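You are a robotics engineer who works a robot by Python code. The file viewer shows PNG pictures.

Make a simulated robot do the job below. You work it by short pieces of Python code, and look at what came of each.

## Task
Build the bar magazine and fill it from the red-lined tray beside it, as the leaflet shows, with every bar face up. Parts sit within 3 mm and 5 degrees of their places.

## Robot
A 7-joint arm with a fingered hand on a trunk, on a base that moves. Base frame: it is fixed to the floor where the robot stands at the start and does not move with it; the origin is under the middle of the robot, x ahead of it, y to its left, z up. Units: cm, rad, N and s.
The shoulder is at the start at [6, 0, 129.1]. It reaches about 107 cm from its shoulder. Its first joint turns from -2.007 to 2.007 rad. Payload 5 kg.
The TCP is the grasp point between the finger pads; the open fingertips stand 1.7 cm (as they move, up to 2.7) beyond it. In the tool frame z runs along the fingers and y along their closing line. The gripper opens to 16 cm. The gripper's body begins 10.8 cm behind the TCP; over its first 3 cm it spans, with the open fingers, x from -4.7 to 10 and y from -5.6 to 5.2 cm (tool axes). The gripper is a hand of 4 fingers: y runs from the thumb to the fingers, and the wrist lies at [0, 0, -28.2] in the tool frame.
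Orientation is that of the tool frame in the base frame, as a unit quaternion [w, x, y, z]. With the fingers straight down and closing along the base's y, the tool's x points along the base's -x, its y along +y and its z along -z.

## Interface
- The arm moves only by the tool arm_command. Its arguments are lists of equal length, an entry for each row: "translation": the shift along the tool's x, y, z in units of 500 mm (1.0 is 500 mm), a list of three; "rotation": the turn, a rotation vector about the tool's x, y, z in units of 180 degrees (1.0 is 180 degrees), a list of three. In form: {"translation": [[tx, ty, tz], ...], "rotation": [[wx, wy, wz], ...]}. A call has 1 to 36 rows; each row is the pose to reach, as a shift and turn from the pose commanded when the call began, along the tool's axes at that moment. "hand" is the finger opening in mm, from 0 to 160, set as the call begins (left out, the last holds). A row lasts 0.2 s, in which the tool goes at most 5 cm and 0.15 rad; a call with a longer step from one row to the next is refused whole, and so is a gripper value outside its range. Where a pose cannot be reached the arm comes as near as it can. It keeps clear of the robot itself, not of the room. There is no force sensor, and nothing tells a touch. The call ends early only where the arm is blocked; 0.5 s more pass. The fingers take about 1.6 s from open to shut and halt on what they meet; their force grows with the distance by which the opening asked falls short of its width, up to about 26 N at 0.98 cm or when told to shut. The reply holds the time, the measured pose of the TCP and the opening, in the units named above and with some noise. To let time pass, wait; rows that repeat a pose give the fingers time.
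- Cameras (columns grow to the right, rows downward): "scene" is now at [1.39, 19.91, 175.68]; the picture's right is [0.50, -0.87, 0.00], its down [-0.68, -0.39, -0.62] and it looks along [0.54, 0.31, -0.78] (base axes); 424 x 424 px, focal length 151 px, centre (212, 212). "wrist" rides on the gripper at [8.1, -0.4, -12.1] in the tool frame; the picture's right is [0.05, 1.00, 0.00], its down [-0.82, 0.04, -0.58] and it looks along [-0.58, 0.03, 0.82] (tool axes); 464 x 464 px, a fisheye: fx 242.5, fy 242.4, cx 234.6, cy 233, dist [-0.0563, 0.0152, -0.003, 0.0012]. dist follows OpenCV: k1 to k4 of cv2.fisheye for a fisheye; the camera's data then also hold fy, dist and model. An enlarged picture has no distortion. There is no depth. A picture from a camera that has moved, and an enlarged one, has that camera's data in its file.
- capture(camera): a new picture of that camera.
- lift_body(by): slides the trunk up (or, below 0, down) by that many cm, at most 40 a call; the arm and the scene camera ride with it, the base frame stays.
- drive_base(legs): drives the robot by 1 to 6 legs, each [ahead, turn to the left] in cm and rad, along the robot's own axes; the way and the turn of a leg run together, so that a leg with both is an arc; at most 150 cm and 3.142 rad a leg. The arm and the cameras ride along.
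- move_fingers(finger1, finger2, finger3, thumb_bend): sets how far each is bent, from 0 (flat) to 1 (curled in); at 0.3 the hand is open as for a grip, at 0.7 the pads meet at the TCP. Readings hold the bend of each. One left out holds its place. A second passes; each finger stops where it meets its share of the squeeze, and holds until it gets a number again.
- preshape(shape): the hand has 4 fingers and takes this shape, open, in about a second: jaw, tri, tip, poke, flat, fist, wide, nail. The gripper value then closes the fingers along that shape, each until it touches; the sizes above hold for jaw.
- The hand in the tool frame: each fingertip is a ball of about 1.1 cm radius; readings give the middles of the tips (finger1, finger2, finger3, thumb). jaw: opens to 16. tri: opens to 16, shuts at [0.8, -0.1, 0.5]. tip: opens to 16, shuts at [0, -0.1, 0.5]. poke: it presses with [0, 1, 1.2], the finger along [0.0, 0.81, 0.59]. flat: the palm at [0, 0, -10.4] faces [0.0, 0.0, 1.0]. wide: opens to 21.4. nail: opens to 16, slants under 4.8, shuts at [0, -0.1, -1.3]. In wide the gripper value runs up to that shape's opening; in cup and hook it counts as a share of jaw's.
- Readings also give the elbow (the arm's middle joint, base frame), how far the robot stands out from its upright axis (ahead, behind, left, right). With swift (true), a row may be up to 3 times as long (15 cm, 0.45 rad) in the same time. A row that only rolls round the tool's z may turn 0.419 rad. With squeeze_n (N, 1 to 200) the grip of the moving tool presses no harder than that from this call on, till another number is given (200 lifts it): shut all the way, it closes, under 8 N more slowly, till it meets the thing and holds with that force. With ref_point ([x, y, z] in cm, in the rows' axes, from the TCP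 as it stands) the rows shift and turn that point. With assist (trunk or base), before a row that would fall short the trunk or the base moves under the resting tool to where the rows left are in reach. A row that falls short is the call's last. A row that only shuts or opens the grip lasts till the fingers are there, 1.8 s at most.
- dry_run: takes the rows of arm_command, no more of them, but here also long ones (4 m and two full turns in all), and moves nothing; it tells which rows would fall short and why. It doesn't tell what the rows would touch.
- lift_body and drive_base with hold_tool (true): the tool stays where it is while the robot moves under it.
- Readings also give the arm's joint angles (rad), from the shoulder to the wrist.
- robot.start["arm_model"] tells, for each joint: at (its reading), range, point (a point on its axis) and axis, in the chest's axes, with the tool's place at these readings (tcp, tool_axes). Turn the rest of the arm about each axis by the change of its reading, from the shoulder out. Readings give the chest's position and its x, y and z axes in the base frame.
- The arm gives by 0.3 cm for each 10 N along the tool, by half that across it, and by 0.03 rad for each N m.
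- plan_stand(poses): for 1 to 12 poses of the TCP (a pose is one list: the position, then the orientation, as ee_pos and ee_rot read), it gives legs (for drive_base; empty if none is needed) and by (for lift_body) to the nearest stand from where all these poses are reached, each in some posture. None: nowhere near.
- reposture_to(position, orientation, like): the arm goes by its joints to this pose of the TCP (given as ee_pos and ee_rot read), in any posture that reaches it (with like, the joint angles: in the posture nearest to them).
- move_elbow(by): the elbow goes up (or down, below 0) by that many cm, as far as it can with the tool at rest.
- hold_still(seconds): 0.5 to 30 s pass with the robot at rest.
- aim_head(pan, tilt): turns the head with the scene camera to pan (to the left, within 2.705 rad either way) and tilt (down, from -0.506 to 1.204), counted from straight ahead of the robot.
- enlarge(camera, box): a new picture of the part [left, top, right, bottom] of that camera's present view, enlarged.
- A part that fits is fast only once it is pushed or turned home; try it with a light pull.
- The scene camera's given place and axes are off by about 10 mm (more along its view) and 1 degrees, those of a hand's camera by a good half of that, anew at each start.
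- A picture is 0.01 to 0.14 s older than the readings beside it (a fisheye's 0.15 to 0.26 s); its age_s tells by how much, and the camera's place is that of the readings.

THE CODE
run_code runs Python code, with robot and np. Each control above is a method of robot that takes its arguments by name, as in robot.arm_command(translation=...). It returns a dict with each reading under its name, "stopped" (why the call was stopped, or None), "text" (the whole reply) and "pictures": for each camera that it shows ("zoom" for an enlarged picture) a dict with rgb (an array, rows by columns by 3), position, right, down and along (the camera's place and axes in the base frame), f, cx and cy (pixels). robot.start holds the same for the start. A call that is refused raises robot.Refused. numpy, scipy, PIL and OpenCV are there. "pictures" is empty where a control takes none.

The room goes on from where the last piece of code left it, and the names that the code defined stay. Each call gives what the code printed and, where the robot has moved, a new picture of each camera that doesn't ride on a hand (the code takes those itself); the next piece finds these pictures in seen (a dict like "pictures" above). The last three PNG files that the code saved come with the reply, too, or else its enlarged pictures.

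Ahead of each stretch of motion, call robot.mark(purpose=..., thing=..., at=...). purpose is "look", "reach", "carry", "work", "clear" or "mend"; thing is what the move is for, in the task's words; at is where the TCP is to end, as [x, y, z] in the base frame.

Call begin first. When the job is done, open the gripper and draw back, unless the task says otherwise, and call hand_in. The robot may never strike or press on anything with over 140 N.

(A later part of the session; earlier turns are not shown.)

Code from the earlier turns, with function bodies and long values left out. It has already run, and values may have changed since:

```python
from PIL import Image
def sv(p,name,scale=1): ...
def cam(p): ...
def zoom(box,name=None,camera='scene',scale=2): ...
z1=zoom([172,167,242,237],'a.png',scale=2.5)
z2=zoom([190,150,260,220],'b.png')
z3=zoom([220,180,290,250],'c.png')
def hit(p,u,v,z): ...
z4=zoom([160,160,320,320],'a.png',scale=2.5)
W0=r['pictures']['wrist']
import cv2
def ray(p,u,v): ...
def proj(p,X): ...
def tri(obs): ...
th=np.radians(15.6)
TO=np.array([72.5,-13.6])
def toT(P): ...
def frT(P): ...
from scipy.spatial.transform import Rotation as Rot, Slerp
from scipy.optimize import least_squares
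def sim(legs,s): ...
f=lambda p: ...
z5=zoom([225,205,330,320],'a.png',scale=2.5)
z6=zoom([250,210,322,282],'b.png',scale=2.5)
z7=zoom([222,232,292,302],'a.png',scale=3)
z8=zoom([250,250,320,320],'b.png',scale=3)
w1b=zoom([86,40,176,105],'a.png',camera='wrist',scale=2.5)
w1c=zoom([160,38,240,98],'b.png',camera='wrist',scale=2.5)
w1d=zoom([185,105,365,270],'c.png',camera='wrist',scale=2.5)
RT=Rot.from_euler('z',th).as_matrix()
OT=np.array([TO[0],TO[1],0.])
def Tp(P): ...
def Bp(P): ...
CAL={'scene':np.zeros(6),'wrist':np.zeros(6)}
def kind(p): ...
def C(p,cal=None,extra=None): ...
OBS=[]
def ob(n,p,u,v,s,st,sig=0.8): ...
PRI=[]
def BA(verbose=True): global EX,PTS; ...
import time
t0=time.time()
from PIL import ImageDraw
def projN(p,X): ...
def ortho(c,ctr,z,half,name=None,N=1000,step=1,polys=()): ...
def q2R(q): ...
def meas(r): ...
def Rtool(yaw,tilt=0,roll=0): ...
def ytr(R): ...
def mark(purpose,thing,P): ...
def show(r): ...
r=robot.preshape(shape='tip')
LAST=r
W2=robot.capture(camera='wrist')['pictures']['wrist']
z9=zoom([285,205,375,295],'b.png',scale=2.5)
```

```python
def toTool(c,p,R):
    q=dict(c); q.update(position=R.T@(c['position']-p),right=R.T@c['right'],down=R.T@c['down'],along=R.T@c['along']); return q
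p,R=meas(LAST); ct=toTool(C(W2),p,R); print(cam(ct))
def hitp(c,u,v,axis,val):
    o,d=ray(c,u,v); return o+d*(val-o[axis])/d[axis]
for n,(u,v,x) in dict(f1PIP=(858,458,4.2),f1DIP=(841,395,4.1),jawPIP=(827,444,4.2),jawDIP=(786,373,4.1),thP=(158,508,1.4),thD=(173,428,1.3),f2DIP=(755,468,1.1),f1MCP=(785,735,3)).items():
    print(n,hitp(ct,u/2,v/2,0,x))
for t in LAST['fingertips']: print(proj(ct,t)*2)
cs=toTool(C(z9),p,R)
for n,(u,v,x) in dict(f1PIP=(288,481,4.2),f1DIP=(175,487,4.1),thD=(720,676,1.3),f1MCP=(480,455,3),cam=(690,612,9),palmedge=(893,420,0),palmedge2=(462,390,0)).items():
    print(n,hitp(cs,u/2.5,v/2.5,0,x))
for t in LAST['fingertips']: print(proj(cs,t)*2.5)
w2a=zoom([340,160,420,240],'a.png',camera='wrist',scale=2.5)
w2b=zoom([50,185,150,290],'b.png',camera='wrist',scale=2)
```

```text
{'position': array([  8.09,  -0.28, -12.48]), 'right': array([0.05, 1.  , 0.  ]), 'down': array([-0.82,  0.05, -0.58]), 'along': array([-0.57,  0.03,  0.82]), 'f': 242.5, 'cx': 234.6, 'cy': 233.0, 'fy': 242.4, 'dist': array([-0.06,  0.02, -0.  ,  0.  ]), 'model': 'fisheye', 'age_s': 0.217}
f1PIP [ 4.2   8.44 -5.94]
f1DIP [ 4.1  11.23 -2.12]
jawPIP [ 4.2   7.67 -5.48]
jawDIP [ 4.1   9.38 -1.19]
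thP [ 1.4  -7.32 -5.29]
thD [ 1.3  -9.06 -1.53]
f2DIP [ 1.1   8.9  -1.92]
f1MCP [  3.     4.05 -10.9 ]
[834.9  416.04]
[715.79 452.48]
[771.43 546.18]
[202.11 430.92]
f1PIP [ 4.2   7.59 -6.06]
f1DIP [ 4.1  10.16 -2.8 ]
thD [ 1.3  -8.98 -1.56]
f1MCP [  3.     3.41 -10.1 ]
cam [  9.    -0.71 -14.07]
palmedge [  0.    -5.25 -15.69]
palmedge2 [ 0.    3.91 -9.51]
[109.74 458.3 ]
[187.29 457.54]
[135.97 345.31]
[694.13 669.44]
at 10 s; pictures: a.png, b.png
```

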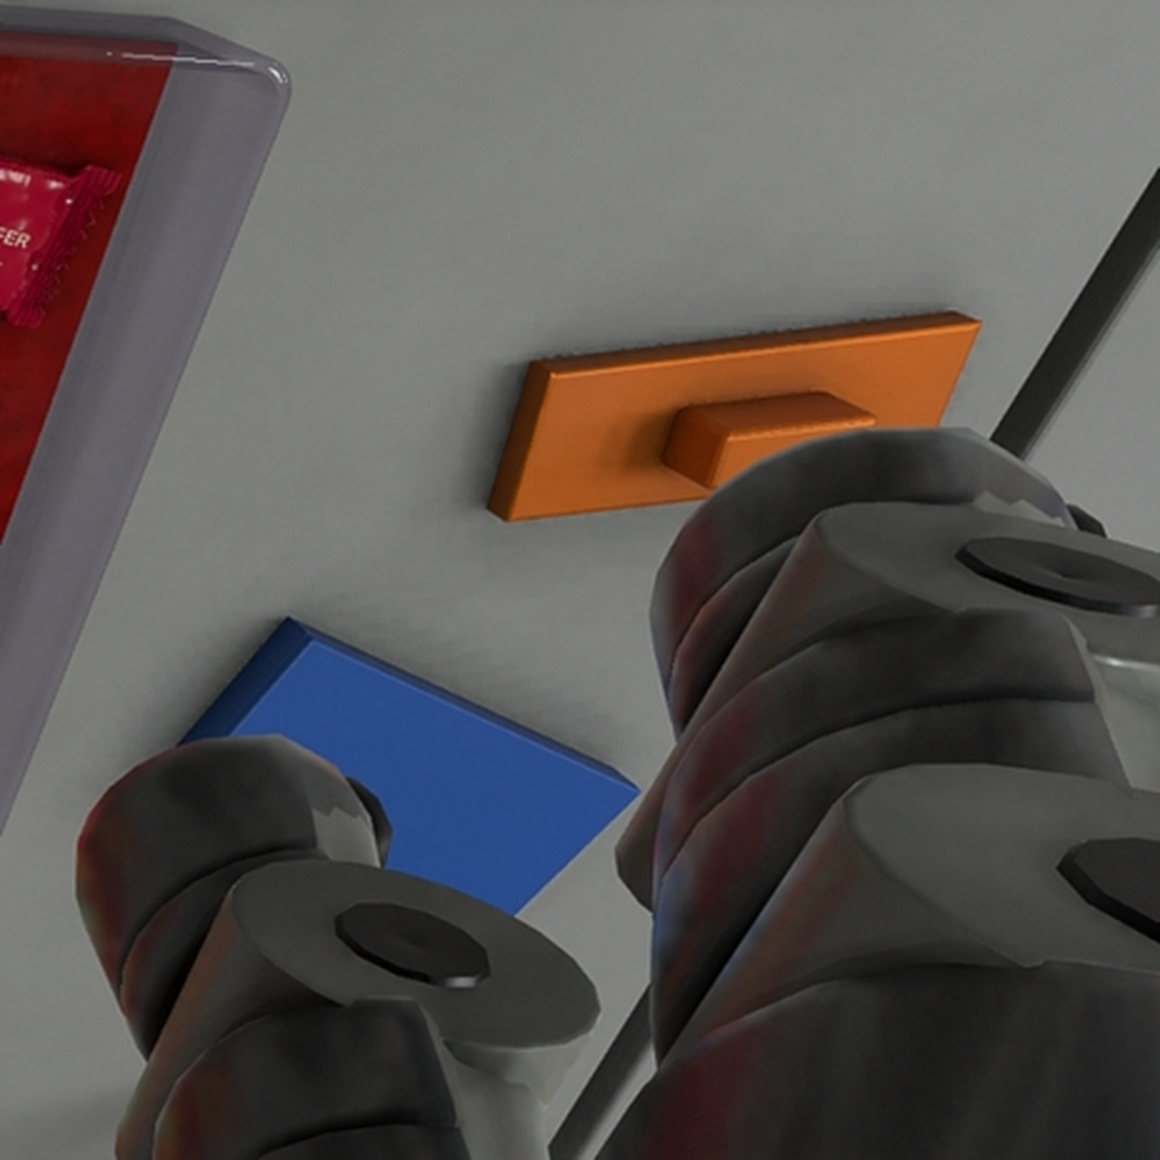

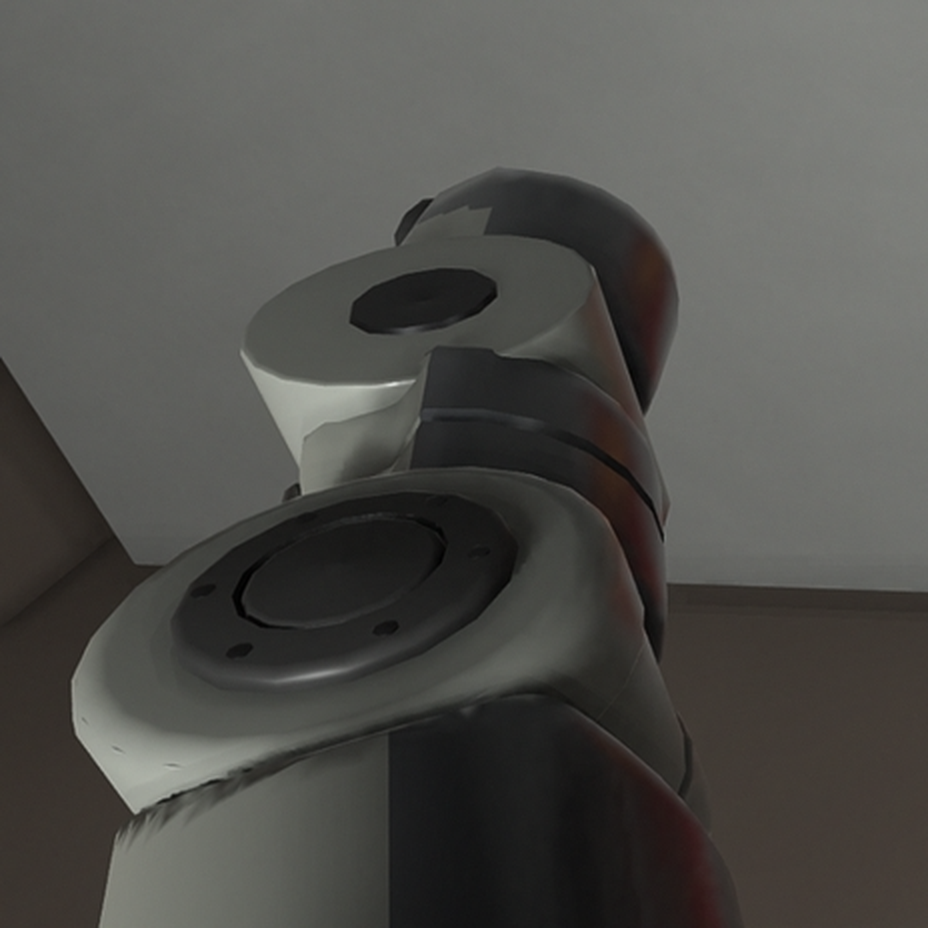

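```python
ZT=85.28
def sdbox(P,c,h,R=np.eye(3)):
    q=np.abs((P-np.array(c))@R)-np.array(h); return np.linalg.norm(np.maximum(q,0),axis=-1)+np.minimum(q.max(-1),0)
Rz=lambda a:Rot.from_euler('z',a,degrees=True).as_matrix()
lb=hit(C(z3),122/2,536/2,ZT); print('leaflet bottom right',lb)
la=np.degrees(np.arctan2(16.86-lb[0],111.85-ZT)); ll=np.hypot(16.86-lb[0],111.85-ZT); print(la,ll)
ENV=dict(table=([30,50,ZT-2],[30.3,49.5,2],np.eye(3)),
 leaflet=([(lb[0]+16.86)/2+.15,73.95,(ZT+111.85)/2],[.3,21,ll/2],Rot.from_euler('y',la,degrees=True).as_matrix()),
 backwall=([71.5,50,120],[10,200,120],np.eye(3)),sidewall=([30,-12,120],[200,10,120],np.eye(3)),
 trayF=([25.75,61.3,87.65],[.25,15.2,2.4],np.eye(3)),trayB=([55.4,61.3,87.65],[.25,15.2,2.4],np.eye(3)),
 trayL=([40.6,76.2,87.65],[15,.25,2.4],np.eye(3)),trayR=([40.6,46.4,87.65],[15,.25,2.4],np.eye(3)),
 mag=([15.26,33.65,86.55],[3,5.7,1.27],np.eye(3)),
 ch1=([15.57,47.87,91.53],[.9,2.18,6.25],Rz(-13.3)),ch2=([54.0,88.45,91.53],[.9,2.18,6.25],Rz(4.1)))
def two(a,b,L1,L2,sg):
    d=b-a; D=min(np.linalg.norm(d),L1+L2-1e-3); e=d/np.linalg.norm(d); x=(L1**2-L2**2+D**2)/(2*D); n=np.array([0,e[2],-e[1]])*sg
    return a+e*x+n*np.sqrt(max(L1**2-x*x,0))
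def handS(w,shape='tip'):
    S=[]
    def chain(P,rs):
        for i in range(len(P)-1):
            for s in np.linspace(0,1,5): S.append(list(np.array(P[i])*(1-s)+np.array(P[i+1])*s)+[rs[i]*(1-s)+rs[i+1]*s])
    for x in (3,0,-3):
        m=np.array([x,3.8,-10.8])
        if x==0 or shape=='jaw':
            d=np.array([x,w/2+1.1,-1.8]); chain([m,two(m,d,6.5,4.4,1),d,[x,w/2+1.1,.6]],[1.5,1.4,1.2,1.1])
        else: chain([m,[x,8.1,-6.1],[x,10.9,-3],[x,12.2,-1.3]],[1.5,1.4,1.2,1.1])
    m=np.array([0,-3.8,-10.8]); d=np.array([0,-w/2-1.25,-1.6]); chain([m,two(m,d,6.5,4.3,-1),d,[0,-w/2-1.25,.4]],[1.7,1.6,1.35,1.25])
    for x in (-2,0,2):
        for y in (-2.8,0,2.5): S.append([x,y,-13.2,2.8]); S.append([x,y,-15,2.8])
    S+=[[8.8,-1.2,-13.2,1.9],[8.8,.4,-13.2,1.9],[6,-.4,-13.5,1.3],[0,0,-20,4.8],[0,0,-24,5.5],[0,0,-28.2,7.5]]
    return np.array(S)
def elbow_est(p,R):
    Wp=p-28.2*R[:,2]; sh=Tp(LAST['chest position'])+RT.T@np.array(LAST['chest axes'][0])*6
    d=Wp-sh; D=np.linalg.norm(d); e=d/D; D=min(D,78.3); x=(38.9**2-39.5**2+D*D)/(2*D); n=np.array([0,0,1.])-e*e[2]; n/=np.linalg.norm(n)
    return Wp,sh+e*x+n*np.sqrt(max(38.9**2-x*x,0)),np.linalg.norm(d)
def clear(poses,w,shape='tip',skip=(),held=None):
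    H=handS(w,shape); out={}
    if held is not None: H=np.vstack([H,held])
    for i,(p,R) in enumerate(poses):
        P=p+H[:,:3]@R.T; rr=H[:,3]; Wp,El,D=elbow_est(p,R)
        P=np.vstack([P,[Wp+(El-Wp)*s for s in np.linspace(0,1,8)]]); rr=np.r_[rr,[6.5]*8]
        for k,(c,h,Rb) in ENV.items():
            if k in skip: continue
            dd=sdbox(P,c,h,Rb)-rr; d=dd.min()
            if k not in out or d<out[k][0]: out[k]=(round(float(d),1),i,int(dd.argmin()))
    return {k:v for k,v in out.items() if v[0]<5}
from scipy.interpolate import PchipInterpolator,CubicSpline
def plan(way,v=4.2,wr=0.135,nmin=2,ease=True):
    """way: list of [x,y,z,yaw,tilt,roll] after the present command; smooth path -> rows"""
    Wy=np.array([CMD]+[list(w)+[0]*(6-len(w)) for w in way],float)
    seg=np.maximum(np.linalg.norm(np.diff(Wy[:,:3],axis=0),axis=1)/v,np.radians(np.linalg.norm(np.diff(Wy[:,3:],axis=0),axis=1))/wr)+1e-6
    s=np.r_[0,np.cumsum(seg)]; f=PchipInterpolator(s,Wy) if len(Wy)>2 else (lambda t:Wy[0]+np.multiply.outer(np.asarray(t)/s[-1],Wy[1]-Wy[0]))
    ss=np.linspace(0,s[-1],600); Q=f(ss)
    c=np.r_[0,np.cumsum(np.maximum(np.linalg.norm(np.diff(Q[:,:3],axis=0),axis=1)/v,np.radians(np.linalg.norm(np.diff(Q[:,3:],axis=0),axis=1))/wr)+1e-9)]
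    n=max(nmin,int(np.ceil(c[-1]))+(2 if ease else 0)); wts=np.ones(n)
    if ease and n>=5: wts[[0,-1]]=.35; wts[[1,-2]]=.75
    elif ease and n>=3: wts[[0,-1]]=.55
    u=np.cumsum(wts)/wts.sum()*c[-1]
    out=f(np.interp(u,c,ss)); out[-1]=Wy[-1]; return out
def poses(Q): return [(np.array(q[:3]),Rtool(*q[3:])) for q in Q]
def rows(Q):
    p0,R0=poses([CMD])[0]
    return dict(translation=[(R0.T@(p-p0)/50).tolist() for p,R in poses(Q)],rotation=[(Rot.from_matrix(R0.T@R).as_rotvec()/np.pi).tolist() for p,R in poses(Q)])
def run(Q,quiet=False,**kw):
    global CMD,LAST
    Q=[list(q) for q in Q]
    while Q:
        part,Q=Q[:36],Q[36:]
        r=robot.arm_command(**rows(part),**kw); LAST=r; CMD=list(part[-1])
        p,R=meas(r); e=p-np.array(CMD[:3]); er=np.degrees(Rot.from_matrix(R@Rtool(*CMD[3:]).T).as_rotvec())
        if not quiet or r['stopped']: show(r)
        print('   err',e,er)
        if r['stopped']: print(r['text']); raise RuntimeError('stopped')
    return r
def dry(Q): print(robot.dry_run(**rows(Q))['text'])
CMD=[27.46,53.89,116.97,-0.35,0,0]
G1=np.array([15.57,47.87,96.4]); Y1=-193.3; T1=22
Rg=Rtool(Y1,T1); pre=G1-8*Rg[:,2]; print(pre)
Q=plan([[25.5,50,115.5,-100,6],list(G1-13*Rg[:,2])+[Y1+14,T1-3],list(pre)+[Y1,T1]]); print(len(Q))
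print(clear(poses(Q[:8]),16),clear(poses(Q[8:]),7)); print(clear([(G1,Rg)],7)); dry(Q)
```

```text
leaflet bottom right [ 2.3  52.86 85.28]
28.71862905581401 30.2968114328922
[ 18.49  47.18 103.82]
28
{} {'leaflet': (2.1, 13, 59)}
{'leaflet': (1.4, 0, 60), 'ch1': (1.2, 0, 54)}
would fall short: row 26, 27, 28 (row 26: joint 7 at its end (1 is at the shoulder); short by 0.5 cm and 1.641 rad; another posture of the arm reaches the last pose; with assist the robot looks for a place from which the rows are in reach)
fingertips at the last pose, as now bent (base frame): [[81.3, 24.7, 104.0], [77.7, 27.8, 103.3], [75.8, 24.5, 106.2], [77.0, 46.1, 103.5]]
at 10 s; pictures: scene
```

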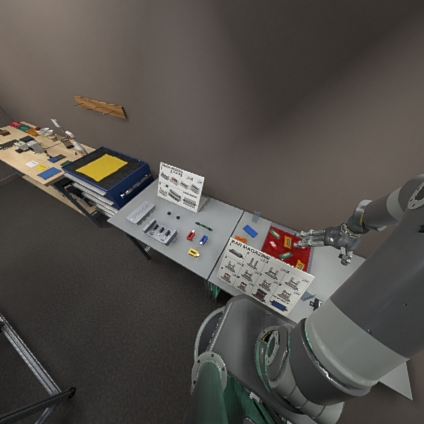

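```python
def rows(Q):
    p0,R0=poses([CMD])[0]; T=[];W=[];prev=np.zeros(3)
    for p,R in poses(Q):
        w=Rot.from_matrix(R0.T@R).as_rotvec(); a=np.linalg.norm(w)
        if a>1:
            w2=w/a*(a-2*np.pi)
            if np.linalg.norm(w2-prev)<np.linalg.norm(w-prev): w=w2
        prev=w; T.append((R0.T@(p-p0)/50).tolist()); W.append((w/np.pi).tolist())
    return dict(translation=T,rotation=W)
print(np.array(rows(Q)['rotation'])[-6:]); dry(Q)
AM=robot.start['arm_model']
def fk(q):
    T=np.eye(4); pts=[]
    for i in range(7):
        a=np.array(AM['axis'][i]); a=a/np.linalg.norm(a); pt=np.array(AM['point'][i]); pts.append(T[:3,:3]@pt+T[:3,3])
        Rm=Rot.from_rotvec(a*(q[i]-AM['at'][i])).as_matrix(); M=np.eye(4); M[:3,:3]=Rm; M[:3,3]=pt-Rm@pt; T=T@M
    return T[:3,:3]@np.array(AM['tcp'])+T[:3,3],T[:3,:3]@np.array(AM['tool_axes']).T,np.array(pts)
def ikpath(Q,q0=None):
    q=np.array(LAST['joint angles'] if q0 is None else q0); Rc=RT.T@np.array(LAST['chest axes']).T; oc=Tp(LAST['chest position']); out=[]
    for p,R in poses(Q):
        qp=q.copy()
        def f(x):
            pp,RR,_=fk(x); return np.r_[Rc@pp+oc-p,30*Rot.from_matrix(Rc@RR@R.T).as_rotvec(),.05*(x-qp),.02*x[2]]
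        s=least_squares(f,q); q=s.x; out.append(np.r_[q,np.linalg.norm(s.fun[:6])])
    return np.array(out)
print(ikpath(Q)[::3])
```

```text
[[ 0.13 -0.02  0.9 ]
 [ 0.14 -0.01  0.94]
 [ 0.16 -0.    0.97]
 [ 0.18  0.01  1.01]
 [ 0.2   0.02  1.04]
 [ 0.2   0.02  1.05]]
every row is in reach
fingertips at the last pose, as now bent (base frame): [[81.3, 24.7, 104.0], [77.7, 27.8, 103.3], [75.8, 24.5, 106.2], [77.0, 46.1, 103.5]]
[[ 0.03  0.39 -0.23  2.03 -0.09  0.85 -2.09  0.  ]
 [ 0.02  0.39 -0.26  2.04 -0.07  0.84 -1.76  0.  ]
 [-0.01  0.39 -0.3   2.06 -0.05  0.8  -1.38  0.  ]
 [-0.04  0.39 -0.34  2.08 -0.06  0.77 -0.97  0.  ]
 [-0.09  0.41 -0.39  2.08 -0.09  0.76 -0.56  0.  ]
 [-0.12  0.44 -0.43  2.07 -0.12  0.8  -0.17  0.  ]
 [-0.12  0.5  -0.45  2.03 -0.15  0.86  0.19  0.  ]
 [-0.08  0.59 -0.45  1.98 -0.15  0.95  0.5   0.  ]
 [ 0.    0.69 -0.42  1.92 -0.11  1.04  0.75  0.  ]
 [ 0.09  0.8  -0.36  1.9  -0.03  1.03  0.92  0.  ]]
at 10 s; pictures: scene
```

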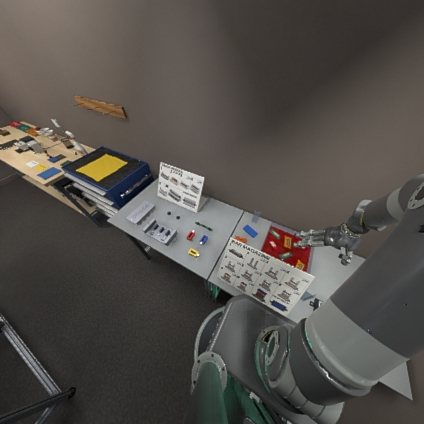

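```python
T1=25; Rg=Rtool(Y1,T1); pre=G1-7*Rg[:,2]
Q=plan([[26,49.5,115.5,-100,8],list(G1-13*Rg[:,2])+[Y1+14,T1-2],list(pre)+[Y1,T1]])
print(len(Q),clear(poses(Q[8:]),6.6),clear([(G1,Rg)],6.6))
mark('reach','near clear channel',G1)
run(Q,hand=66)
def wcap(name=None,scale=2):
    p=robot.capture(camera='wrist')['pictures']['wrist']
    if name: sv(p,name,scale)
    return p
def zat(ref,X,half,name=None,scale=2.5):
    """enlarge round table-frame point X; half in pixels of the full view"""
    u,v=proj(C(ref),X); n=ref['rgb'].shape[0]; u=np.clip(u,half,n-half); v=np.clip(v,half,n-half)
    return zoom([int(round(a)) for a in (u-half,v-half,u+half,v+half)],name,camera=kind(ref),scale=scale)
W3=wcap('a.png')
w3a=zat(W3,[15.5,47.9,92.5],70,'b.png')
w3b=zat(W3,[15.3,33.65,87.8],50,'c.png')
```

```text
28 {'leaflet': (3.0, 13, 59), 'ch1': (4.2, 19, 29)} {'leaflet': (1.9, 0, 60), 'ch1': (1.0, 0, 54)}
t 16.2 stopped None | tcp [ 18.43  47.08 102.8 ] ytr [166.73  24.85  -0.07] | open 6.67 | q [-0.3   1.09 -0.9   1.85  0.4   1.33  0.42] | elbow [ 16.47  72.21 152.96] chest z 137.51
   tips [[3.04, 12.4, -1.49], [-0.05, 4.38, 0.57], [-2.96, 12.38, -1.52], [0.05, -4.64, 0.44]] bend [0.02, 0.53, 0.02, 0.53]
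   err [-0.02 -0.11  0.06] [-0.1  -0.13  0.06]
at 16 s; pictures: scene, a.png, b.png, c.png
```

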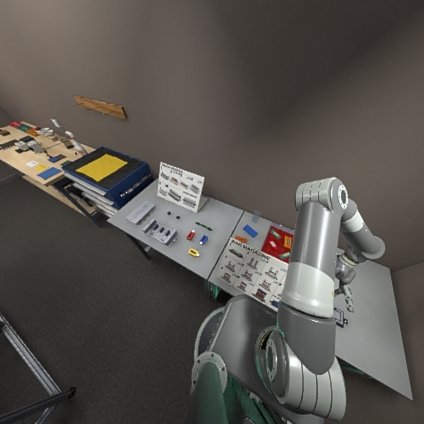

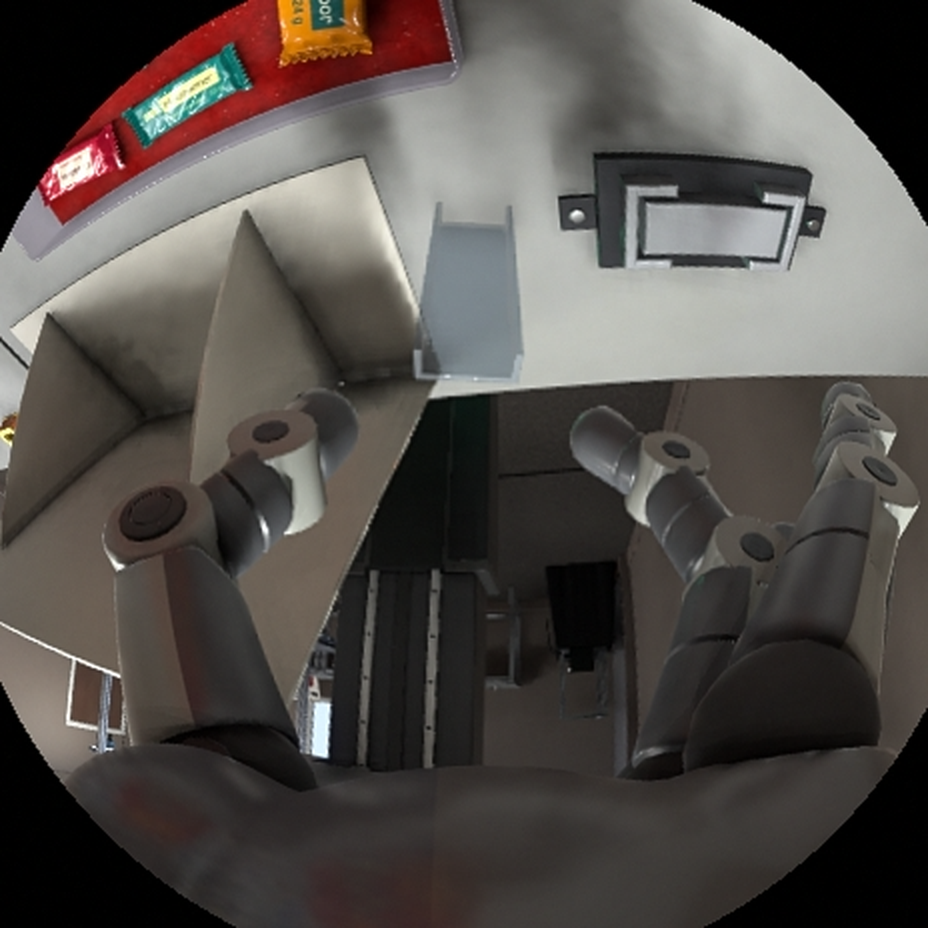

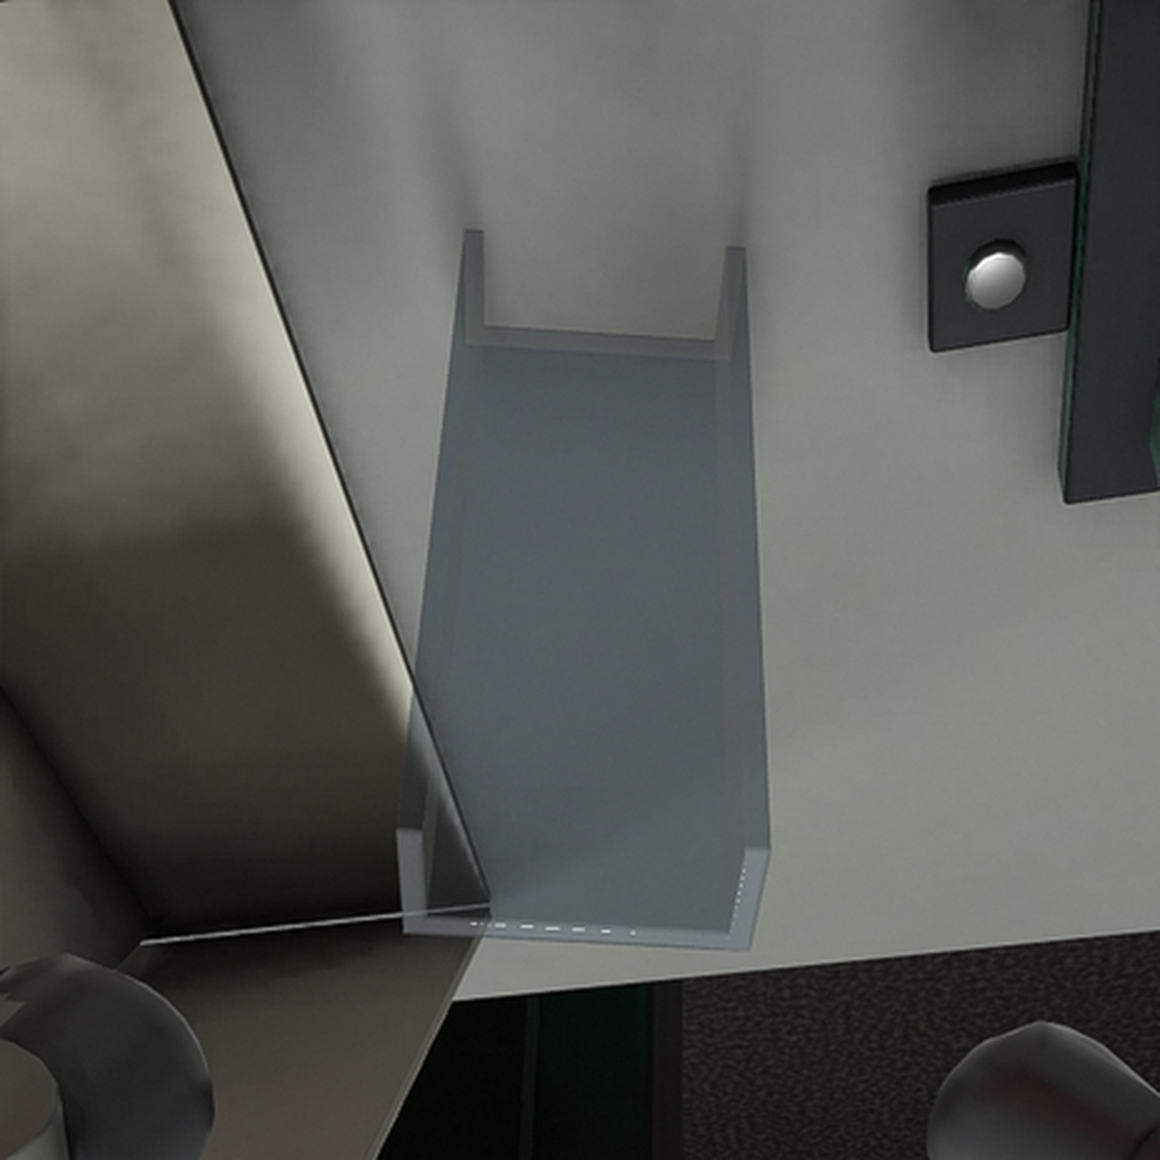

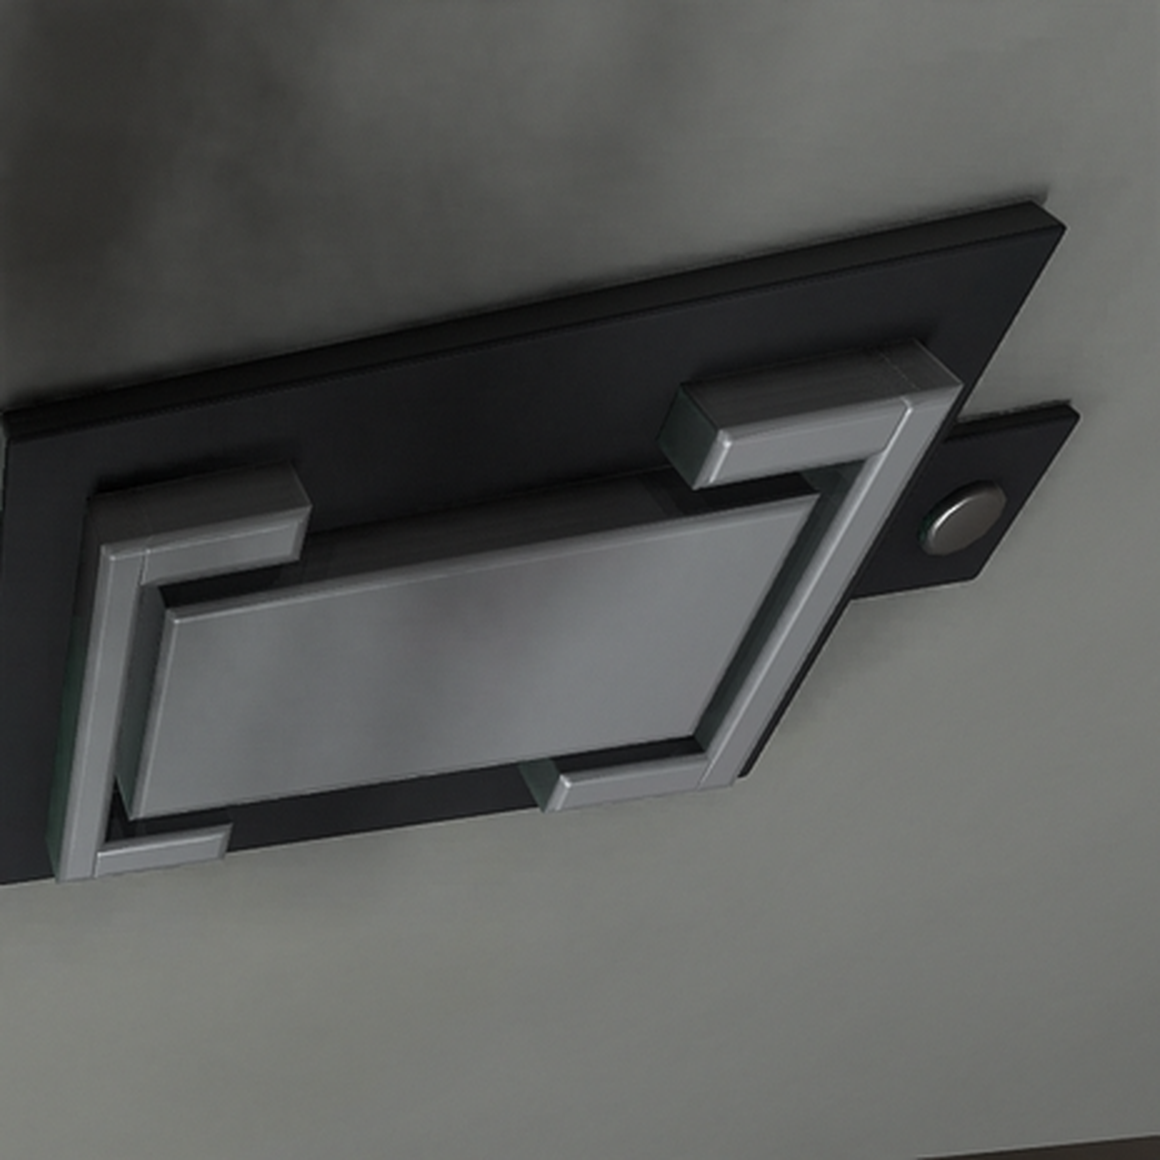

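```python
for n,u,v in [('c1tWL',405,932),('c1tWR',751,950),('c1tFR',770,850),('c1tFL',397,829),('c1bFL',464,230),('c1bFR',746,248),('c1bWL',466,344),('c1bWR',731,361),('scrL',997,277)]: ob(n,w3a,u,v,2.5,'W3')
for n,u,v in [('c1tFL',706,722),('c1bFL',807,807),('c1bFR',531,709)]: ob(n,w1c,u,v,2.5,'W1')
ob('scrR',w3b,966,519,2.5,'W3'); ob('plBR',w3b,1066,229,2.5,'W3'); ob('plBL',w3b,8,443,2.5,'W3')
ob('leafFoot',W3,364,157,2,'W3'); ob('g1a',W3,139,146,2,'W3'); ob('g1a',w1d,638,352,2.5,'W1'); ob('g1b',W3,251,89,2,'W3'); ob('g1b',w1d,386,350,2.5,'W1')
ob('g1c',W3,233,44,2,'W3'); ob('g1c',w1d,379,446,2.5,'W1')
PRI.append(lambda P:list((P['c1tFL']-P['c1bFL'])[:2]/0.03)+list((P['c1tFR']-P['c1bFR'])[:2]/0.03)+[(P['c1bWR'][2]-P[k][2])/0.03 for k in ('c1bFL','c1bFR')]+[(P['c1tWR'][2]-P['c1tFL'][2])/0.03])
BA()
for n in PTS:
    if n[:2] in('c1','c2','sc','fl','pl','g1','ta','tr'): print(n,PTS[n])
for k in EX: print(k,EX[k][:3],np.degrees(EX[k][3:]))
p,R=meas(LAST); ct=toTool(C(W3),p,R)
for n,(u,v,x) in dict(f1PIP=(879,470,4.2),f1DIP=(869,411,4.1),thP=(153,511,1.4),thD=(269,431,1.3),f2DIP=(676,450,1.1),f2PIP=(757,547,1.2)).items():
    print(n,hitp(ct,u/2,v/2,0,x))
for t in LAST['fingertips']: print(proj(ct,t)*2)
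```

```text
rms 0.5395248134426961
scene [0.87 0.8  0.43] [0.14 0.15 0.49] sd [0.27 0.38 0.38] [0.12 0.15 0.14]
wrist [0.08 0.35 0.16] [ 0.14  0.07 -0.24] sd [0.06 0.3  0.29] [0.1  0.13 0.12]
bad plBL S1 [ 3.71 -0.27]
bad g1a W3 [2.74 1.05]
c1bFL [17.33 49.69 84.94]
c1bFR [16.34 45.45 84.94]
c1bWL [15.56 50.09 84.94]
c1bWR [14.57 45.85 84.93]
c1tFL [17.33 49.68 97.38]
c1tFR [16.34 45.46 97.4 ]
c1tWL [15.58 50.09 97.38]
c1tWR [14.58 45.85 97.39]
c2bWL [53.4  90.55 84.92]
c2bWR [53.73 86.22 84.92]
c2tWL [53.42 90.55 97.41]
c2tWR [53.74 86.24 97.41]
flBL [17.41 38.02 87.35]
flBR [17.51 28.97 87.53]
flFL [13.77 37.99 87.25]
flFR [13.84 28.94 87.43]
g1a [27.93 65.17 86.01]
g1b [28.12 56.91 86.43]
g1c [31.17 56.97 86.2 ]
plBL [19.49 40.47 85.71]
plBR [19.6  26.48 85.76]
scrL [15.57 41.67 85.54]
scrR [15.68 25.2  85.54]
tabBR [60.63  0.84 84.93]
trBL [56.07 75.81 85.63]
trBR [55.46 46.45 85.8 ]
S0 [-0.05  0.   -0.02] [ 0.03  0.02 -0.03]
S1 [ 0.05 -0.01  0.01] [-0.02 -0.02  0.03]
W0 [ 0. -0.  0.] [-0.01 -0.01 -0.01]
W1 [-0.    0.01 -0.02] [-0.01  0.01  0.04]
W3 [0.   0.   0.03] [-0.01 -0.   -0.01]
f1PIP [ 4.2   8.21 -6.41]
f1DIP [ 4.1  11.1  -3.18]
thP [ 1.4  -7.29 -5.36]
thD [ 1.3  -5.53 -1.66]
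f2DIP [ 1.1   5.86 -1.28]
f2PIP [ 1.2   6.6  -5.42]
[850.89 417.1 ]
[606.61 445.35]
[785.56 551.13]
[323.27 431.04]
at 16 s; pictures: none, as the robot has not moved
```

```python
def overlay(p,lines,name,scale=2.5,c=None,col=(0,255,255,200),pts=()):
    c=c or C(p); im=Image.fromarray(np.array(p['rgb']).astype(np.uint8)); im=im.resize((int(im.width*scale),int(im.height*scale)),Image.BICUBIC); d=ImageDraw.Draw(im,'RGBA')
    for L in lines:
        cc=col
        if isinstance(L,tuple): L,cc=L
        L=np.array(L,float); P=np.vstack([np.linspace(L[i],L[i+1],8) for i in range(len(L)-1)])
        d.line([tuple(q) for q in projN(c,P)*scale],fill=cc,width=1)
    for X in pts:
        u,v=projN(c,X)*scale; d.ellipse([u-3,v-3,u+3,v+3],outline=(255,255,0,255))
    if name: im.save(name)
    return im
def ballring(c,X,r):
    d=X-c['position']; D=np.linalg.norm(d); e=d/D; a=np.cross(e,[0.3,.5,.8]); a/=np.linalg.norm(a); b=np.cross(e,a)
    t=np.linspace(0,2*np.pi,40)[:,None]; return X-e*r*r/D+(a*np.cos(t)+b*np.sin(t))*r*np.sqrt(1-r*r/D/D)
p,R=meas(LAST); tips=[p+R@np.array(t) for t in LAST['fingertips']]
w3c=zat(W3,tips[1],40); w3d=zat(W3,tips[3],40)
overlay(w3c,[ballring(C(w3c),tips[1],1.1)],'a.png',2); overlay(w3d,[ballring(C(w3d),tips[3],1.1),ballring(C(w3d),tips[3],1.25)],'b.png',2)
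z10=zat(seen['scene'],tips[0],36); overlay(z10,[ballring(C(z10),t,1.1) for t in tips],'c.png',2.5)
```

```text
at 16 s; pictures: a.png, b.png, c.png
```

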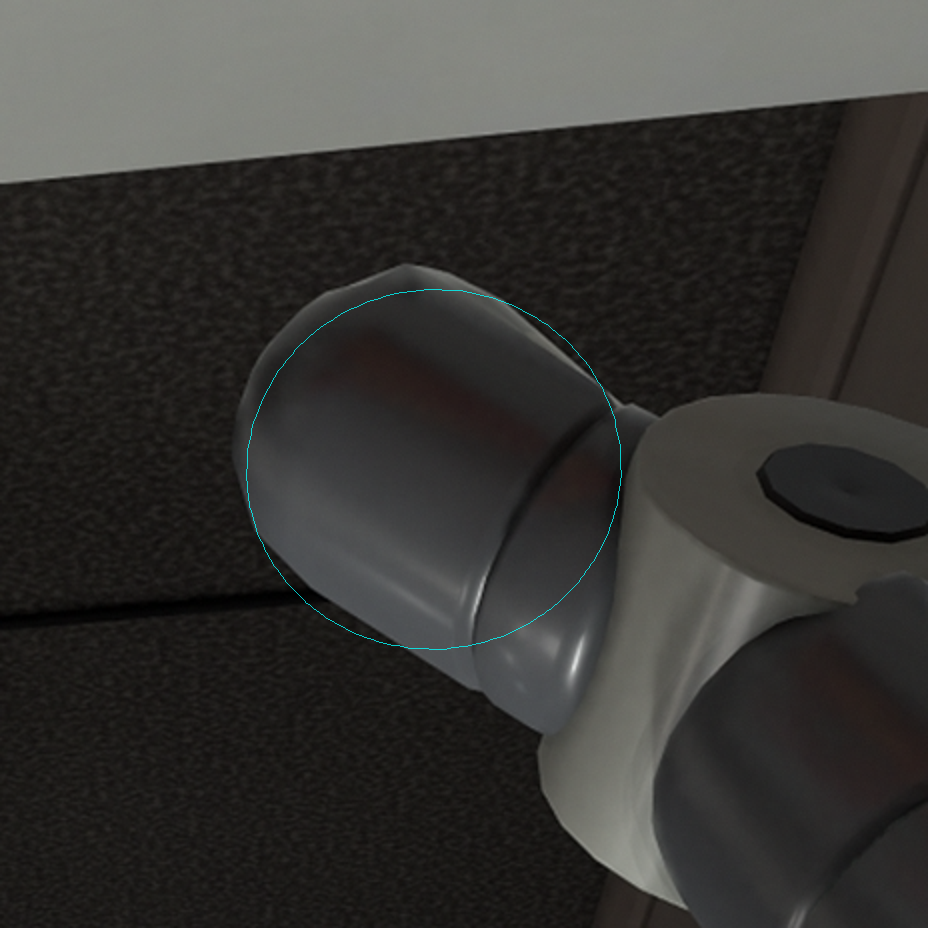

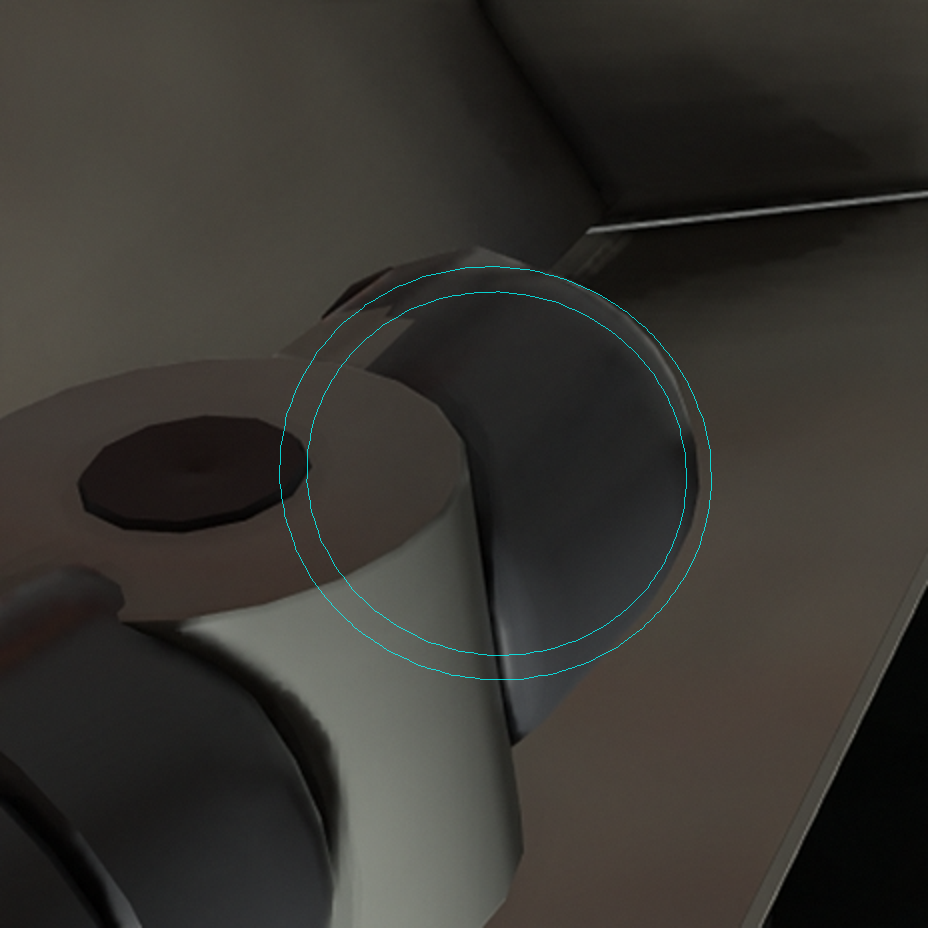

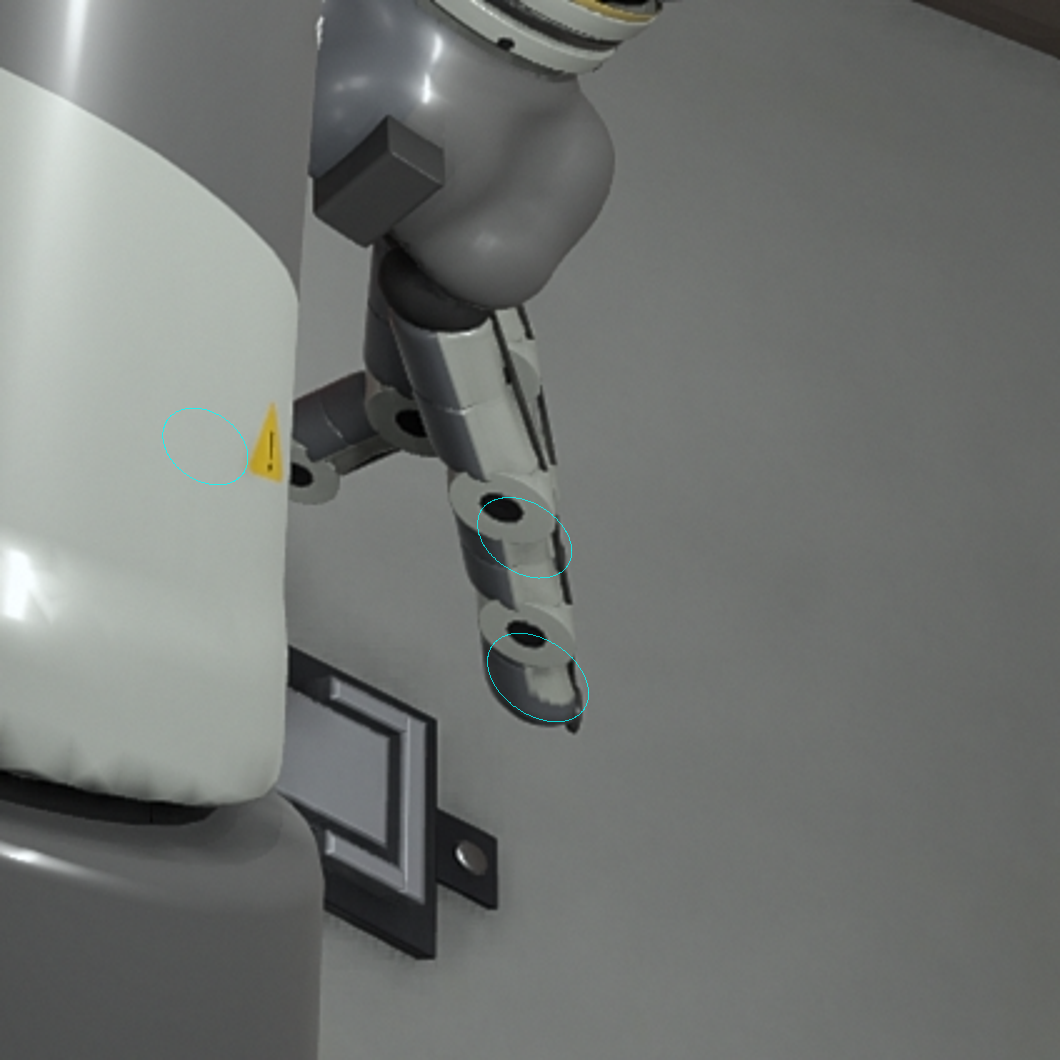

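```python
ZT=84.95
dv=np.array([.38,-.1,-.33])
for k in ENV:
    c,h,Rb=ENV[k]; ENV[k]=(np.array(c)+dv,h,Rb)
def handS(w,shape='tip'):
    S=[]
    def chain(P,rs):
        for i in range(len(P)-1):
            for s in np.linspace(0,1,5): S.append(list(np.array(P[i])*(1-s)+np.array(P[i+1])*s)+[rs[i]*(1-s)+rs[i+1]*s])
    for x in (3,0,-3):
        m=np.array([x,3.8,-10.8])
        if x==0 or shape=='jaw':
            d=np.array([x,np.interp(w,[0,6.6,16],[3.1,5.86,9.1]),np.interp(w,[0,6.6,16],[-.9,-1.28,-1.8])]); chain([m,two(m,d,6.1,4.25,1),d,[x,w/2+1.1,.6]],[1.5,1.4,1.2,1.1])
        else: chain([m,[x,8.2,-6.4],[x,11.1,-3.2],[x,12.4,-1.5]],[1.5,1.4,1.2,1.1])
    chain([[0,-3.8,-10.8],[0,np.interp(w,[0,6.6,16],[-6.3,-7.3,-7.3]),-5.3],[0,np.interp(w,[0,6.6,16],[-2.9,-5.53,-9.06]),-1.6],[0,-w/2-1.25,.4]],[1.7,1.6,1.35,1.25])
    for x in (-2,0,2):
        for y in (-2.8,0,2.5): S.append([x,y,-13.2,2.8]); S.append([x,y,-15,2.8])
    S+=[[8.8,-1.2,-13.2,1.9],[8.8,.4,-13.2,1.9],[6,-.4,-13.5,1.3],[0,0,-20,4.8],[0,0,-24,5.5],[0,0,-28.2,7.5]]
    return np.array(S)
Y1=-193.16; Rg=Rtool(Y1,T1)
pin=np.array([15.955,47.77,95.6])-0.05*Rz(-13.16)[:,0]
G1=pin-Rg@np.array([0,-0.05,0.5]); print(G1)
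Q=plan([list(G1)+[Y1,T1]],v=2.5); print(len(Q),clear(poses(Q),6))
run(Q,hand=58)
W4=wcap('a.png')
```

```text
[16.1  47.68 96.05]
5 {'leaflet': (2.0, 3, 60), 'ch1': (0.8, 4, 59)}
t 17.7 stopped None | tcp [16.01 47.6  96.15] ytr [166.86  24.85  -0.05] | open 5.79 | q [-0.27  1.19 -0.81  1.88  0.55  1.19  0.41] | elbow [ 18.05  71.32 149.47] chest z 137.51
   tips [[2.91, 12.18, -1.29], [-0.01, 3.92, 0.61], [-2.95, 12.34, -1.29], [-0.01, -4.22, 0.44]] bend [0.03, 0.56, 0.02, 0.55]
   err [-0.09 -0.09  0.1 ] [-0.08 -0.14  0.03]
at 18 s; pictures: scene, a.png
```

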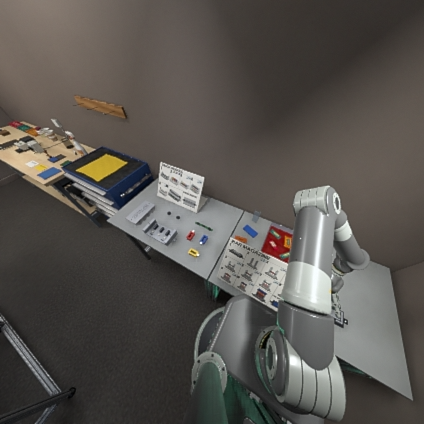

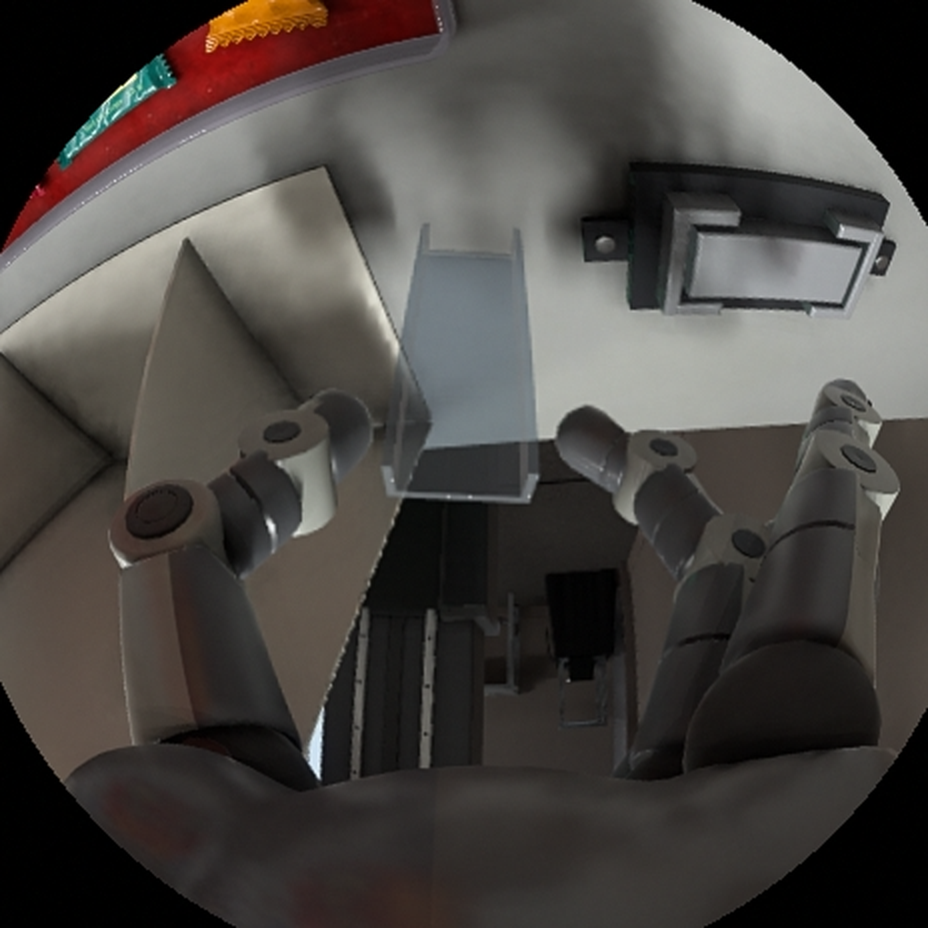

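```python
w4a=zat(W4,[15.9,47.8,92.5],85,'a.png')
run([CMD],hand=0,squeeze_n=20)
W5=wcap(); w5a=zat(W5,[15.9,47.8,92.5],85,'b.png')
```

```text
t 19.0 stopped None | tcp [16.01 47.61 96.1 ] ytr [166.85  24.74  -0.05] | open 4.08 | q [-0.27  1.19 -0.81  1.88  0.55  1.19  0.41] | elbow [ 18.05  71.32 149.47] chest z 137.5
   tips [[2.98, 11.89, -0.98], [-0.09, 2.73, 0.52], [-3.02, 11.95, -0.95], [0.04, -3.4, 0.28]] bend [0.06, 0.62, 0.06, 0.59]
   err [-0.09 -0.08  0.05] [-0.1  -0.25  0.04]
at 19 s; pictures: scene, a.png, b.png
```

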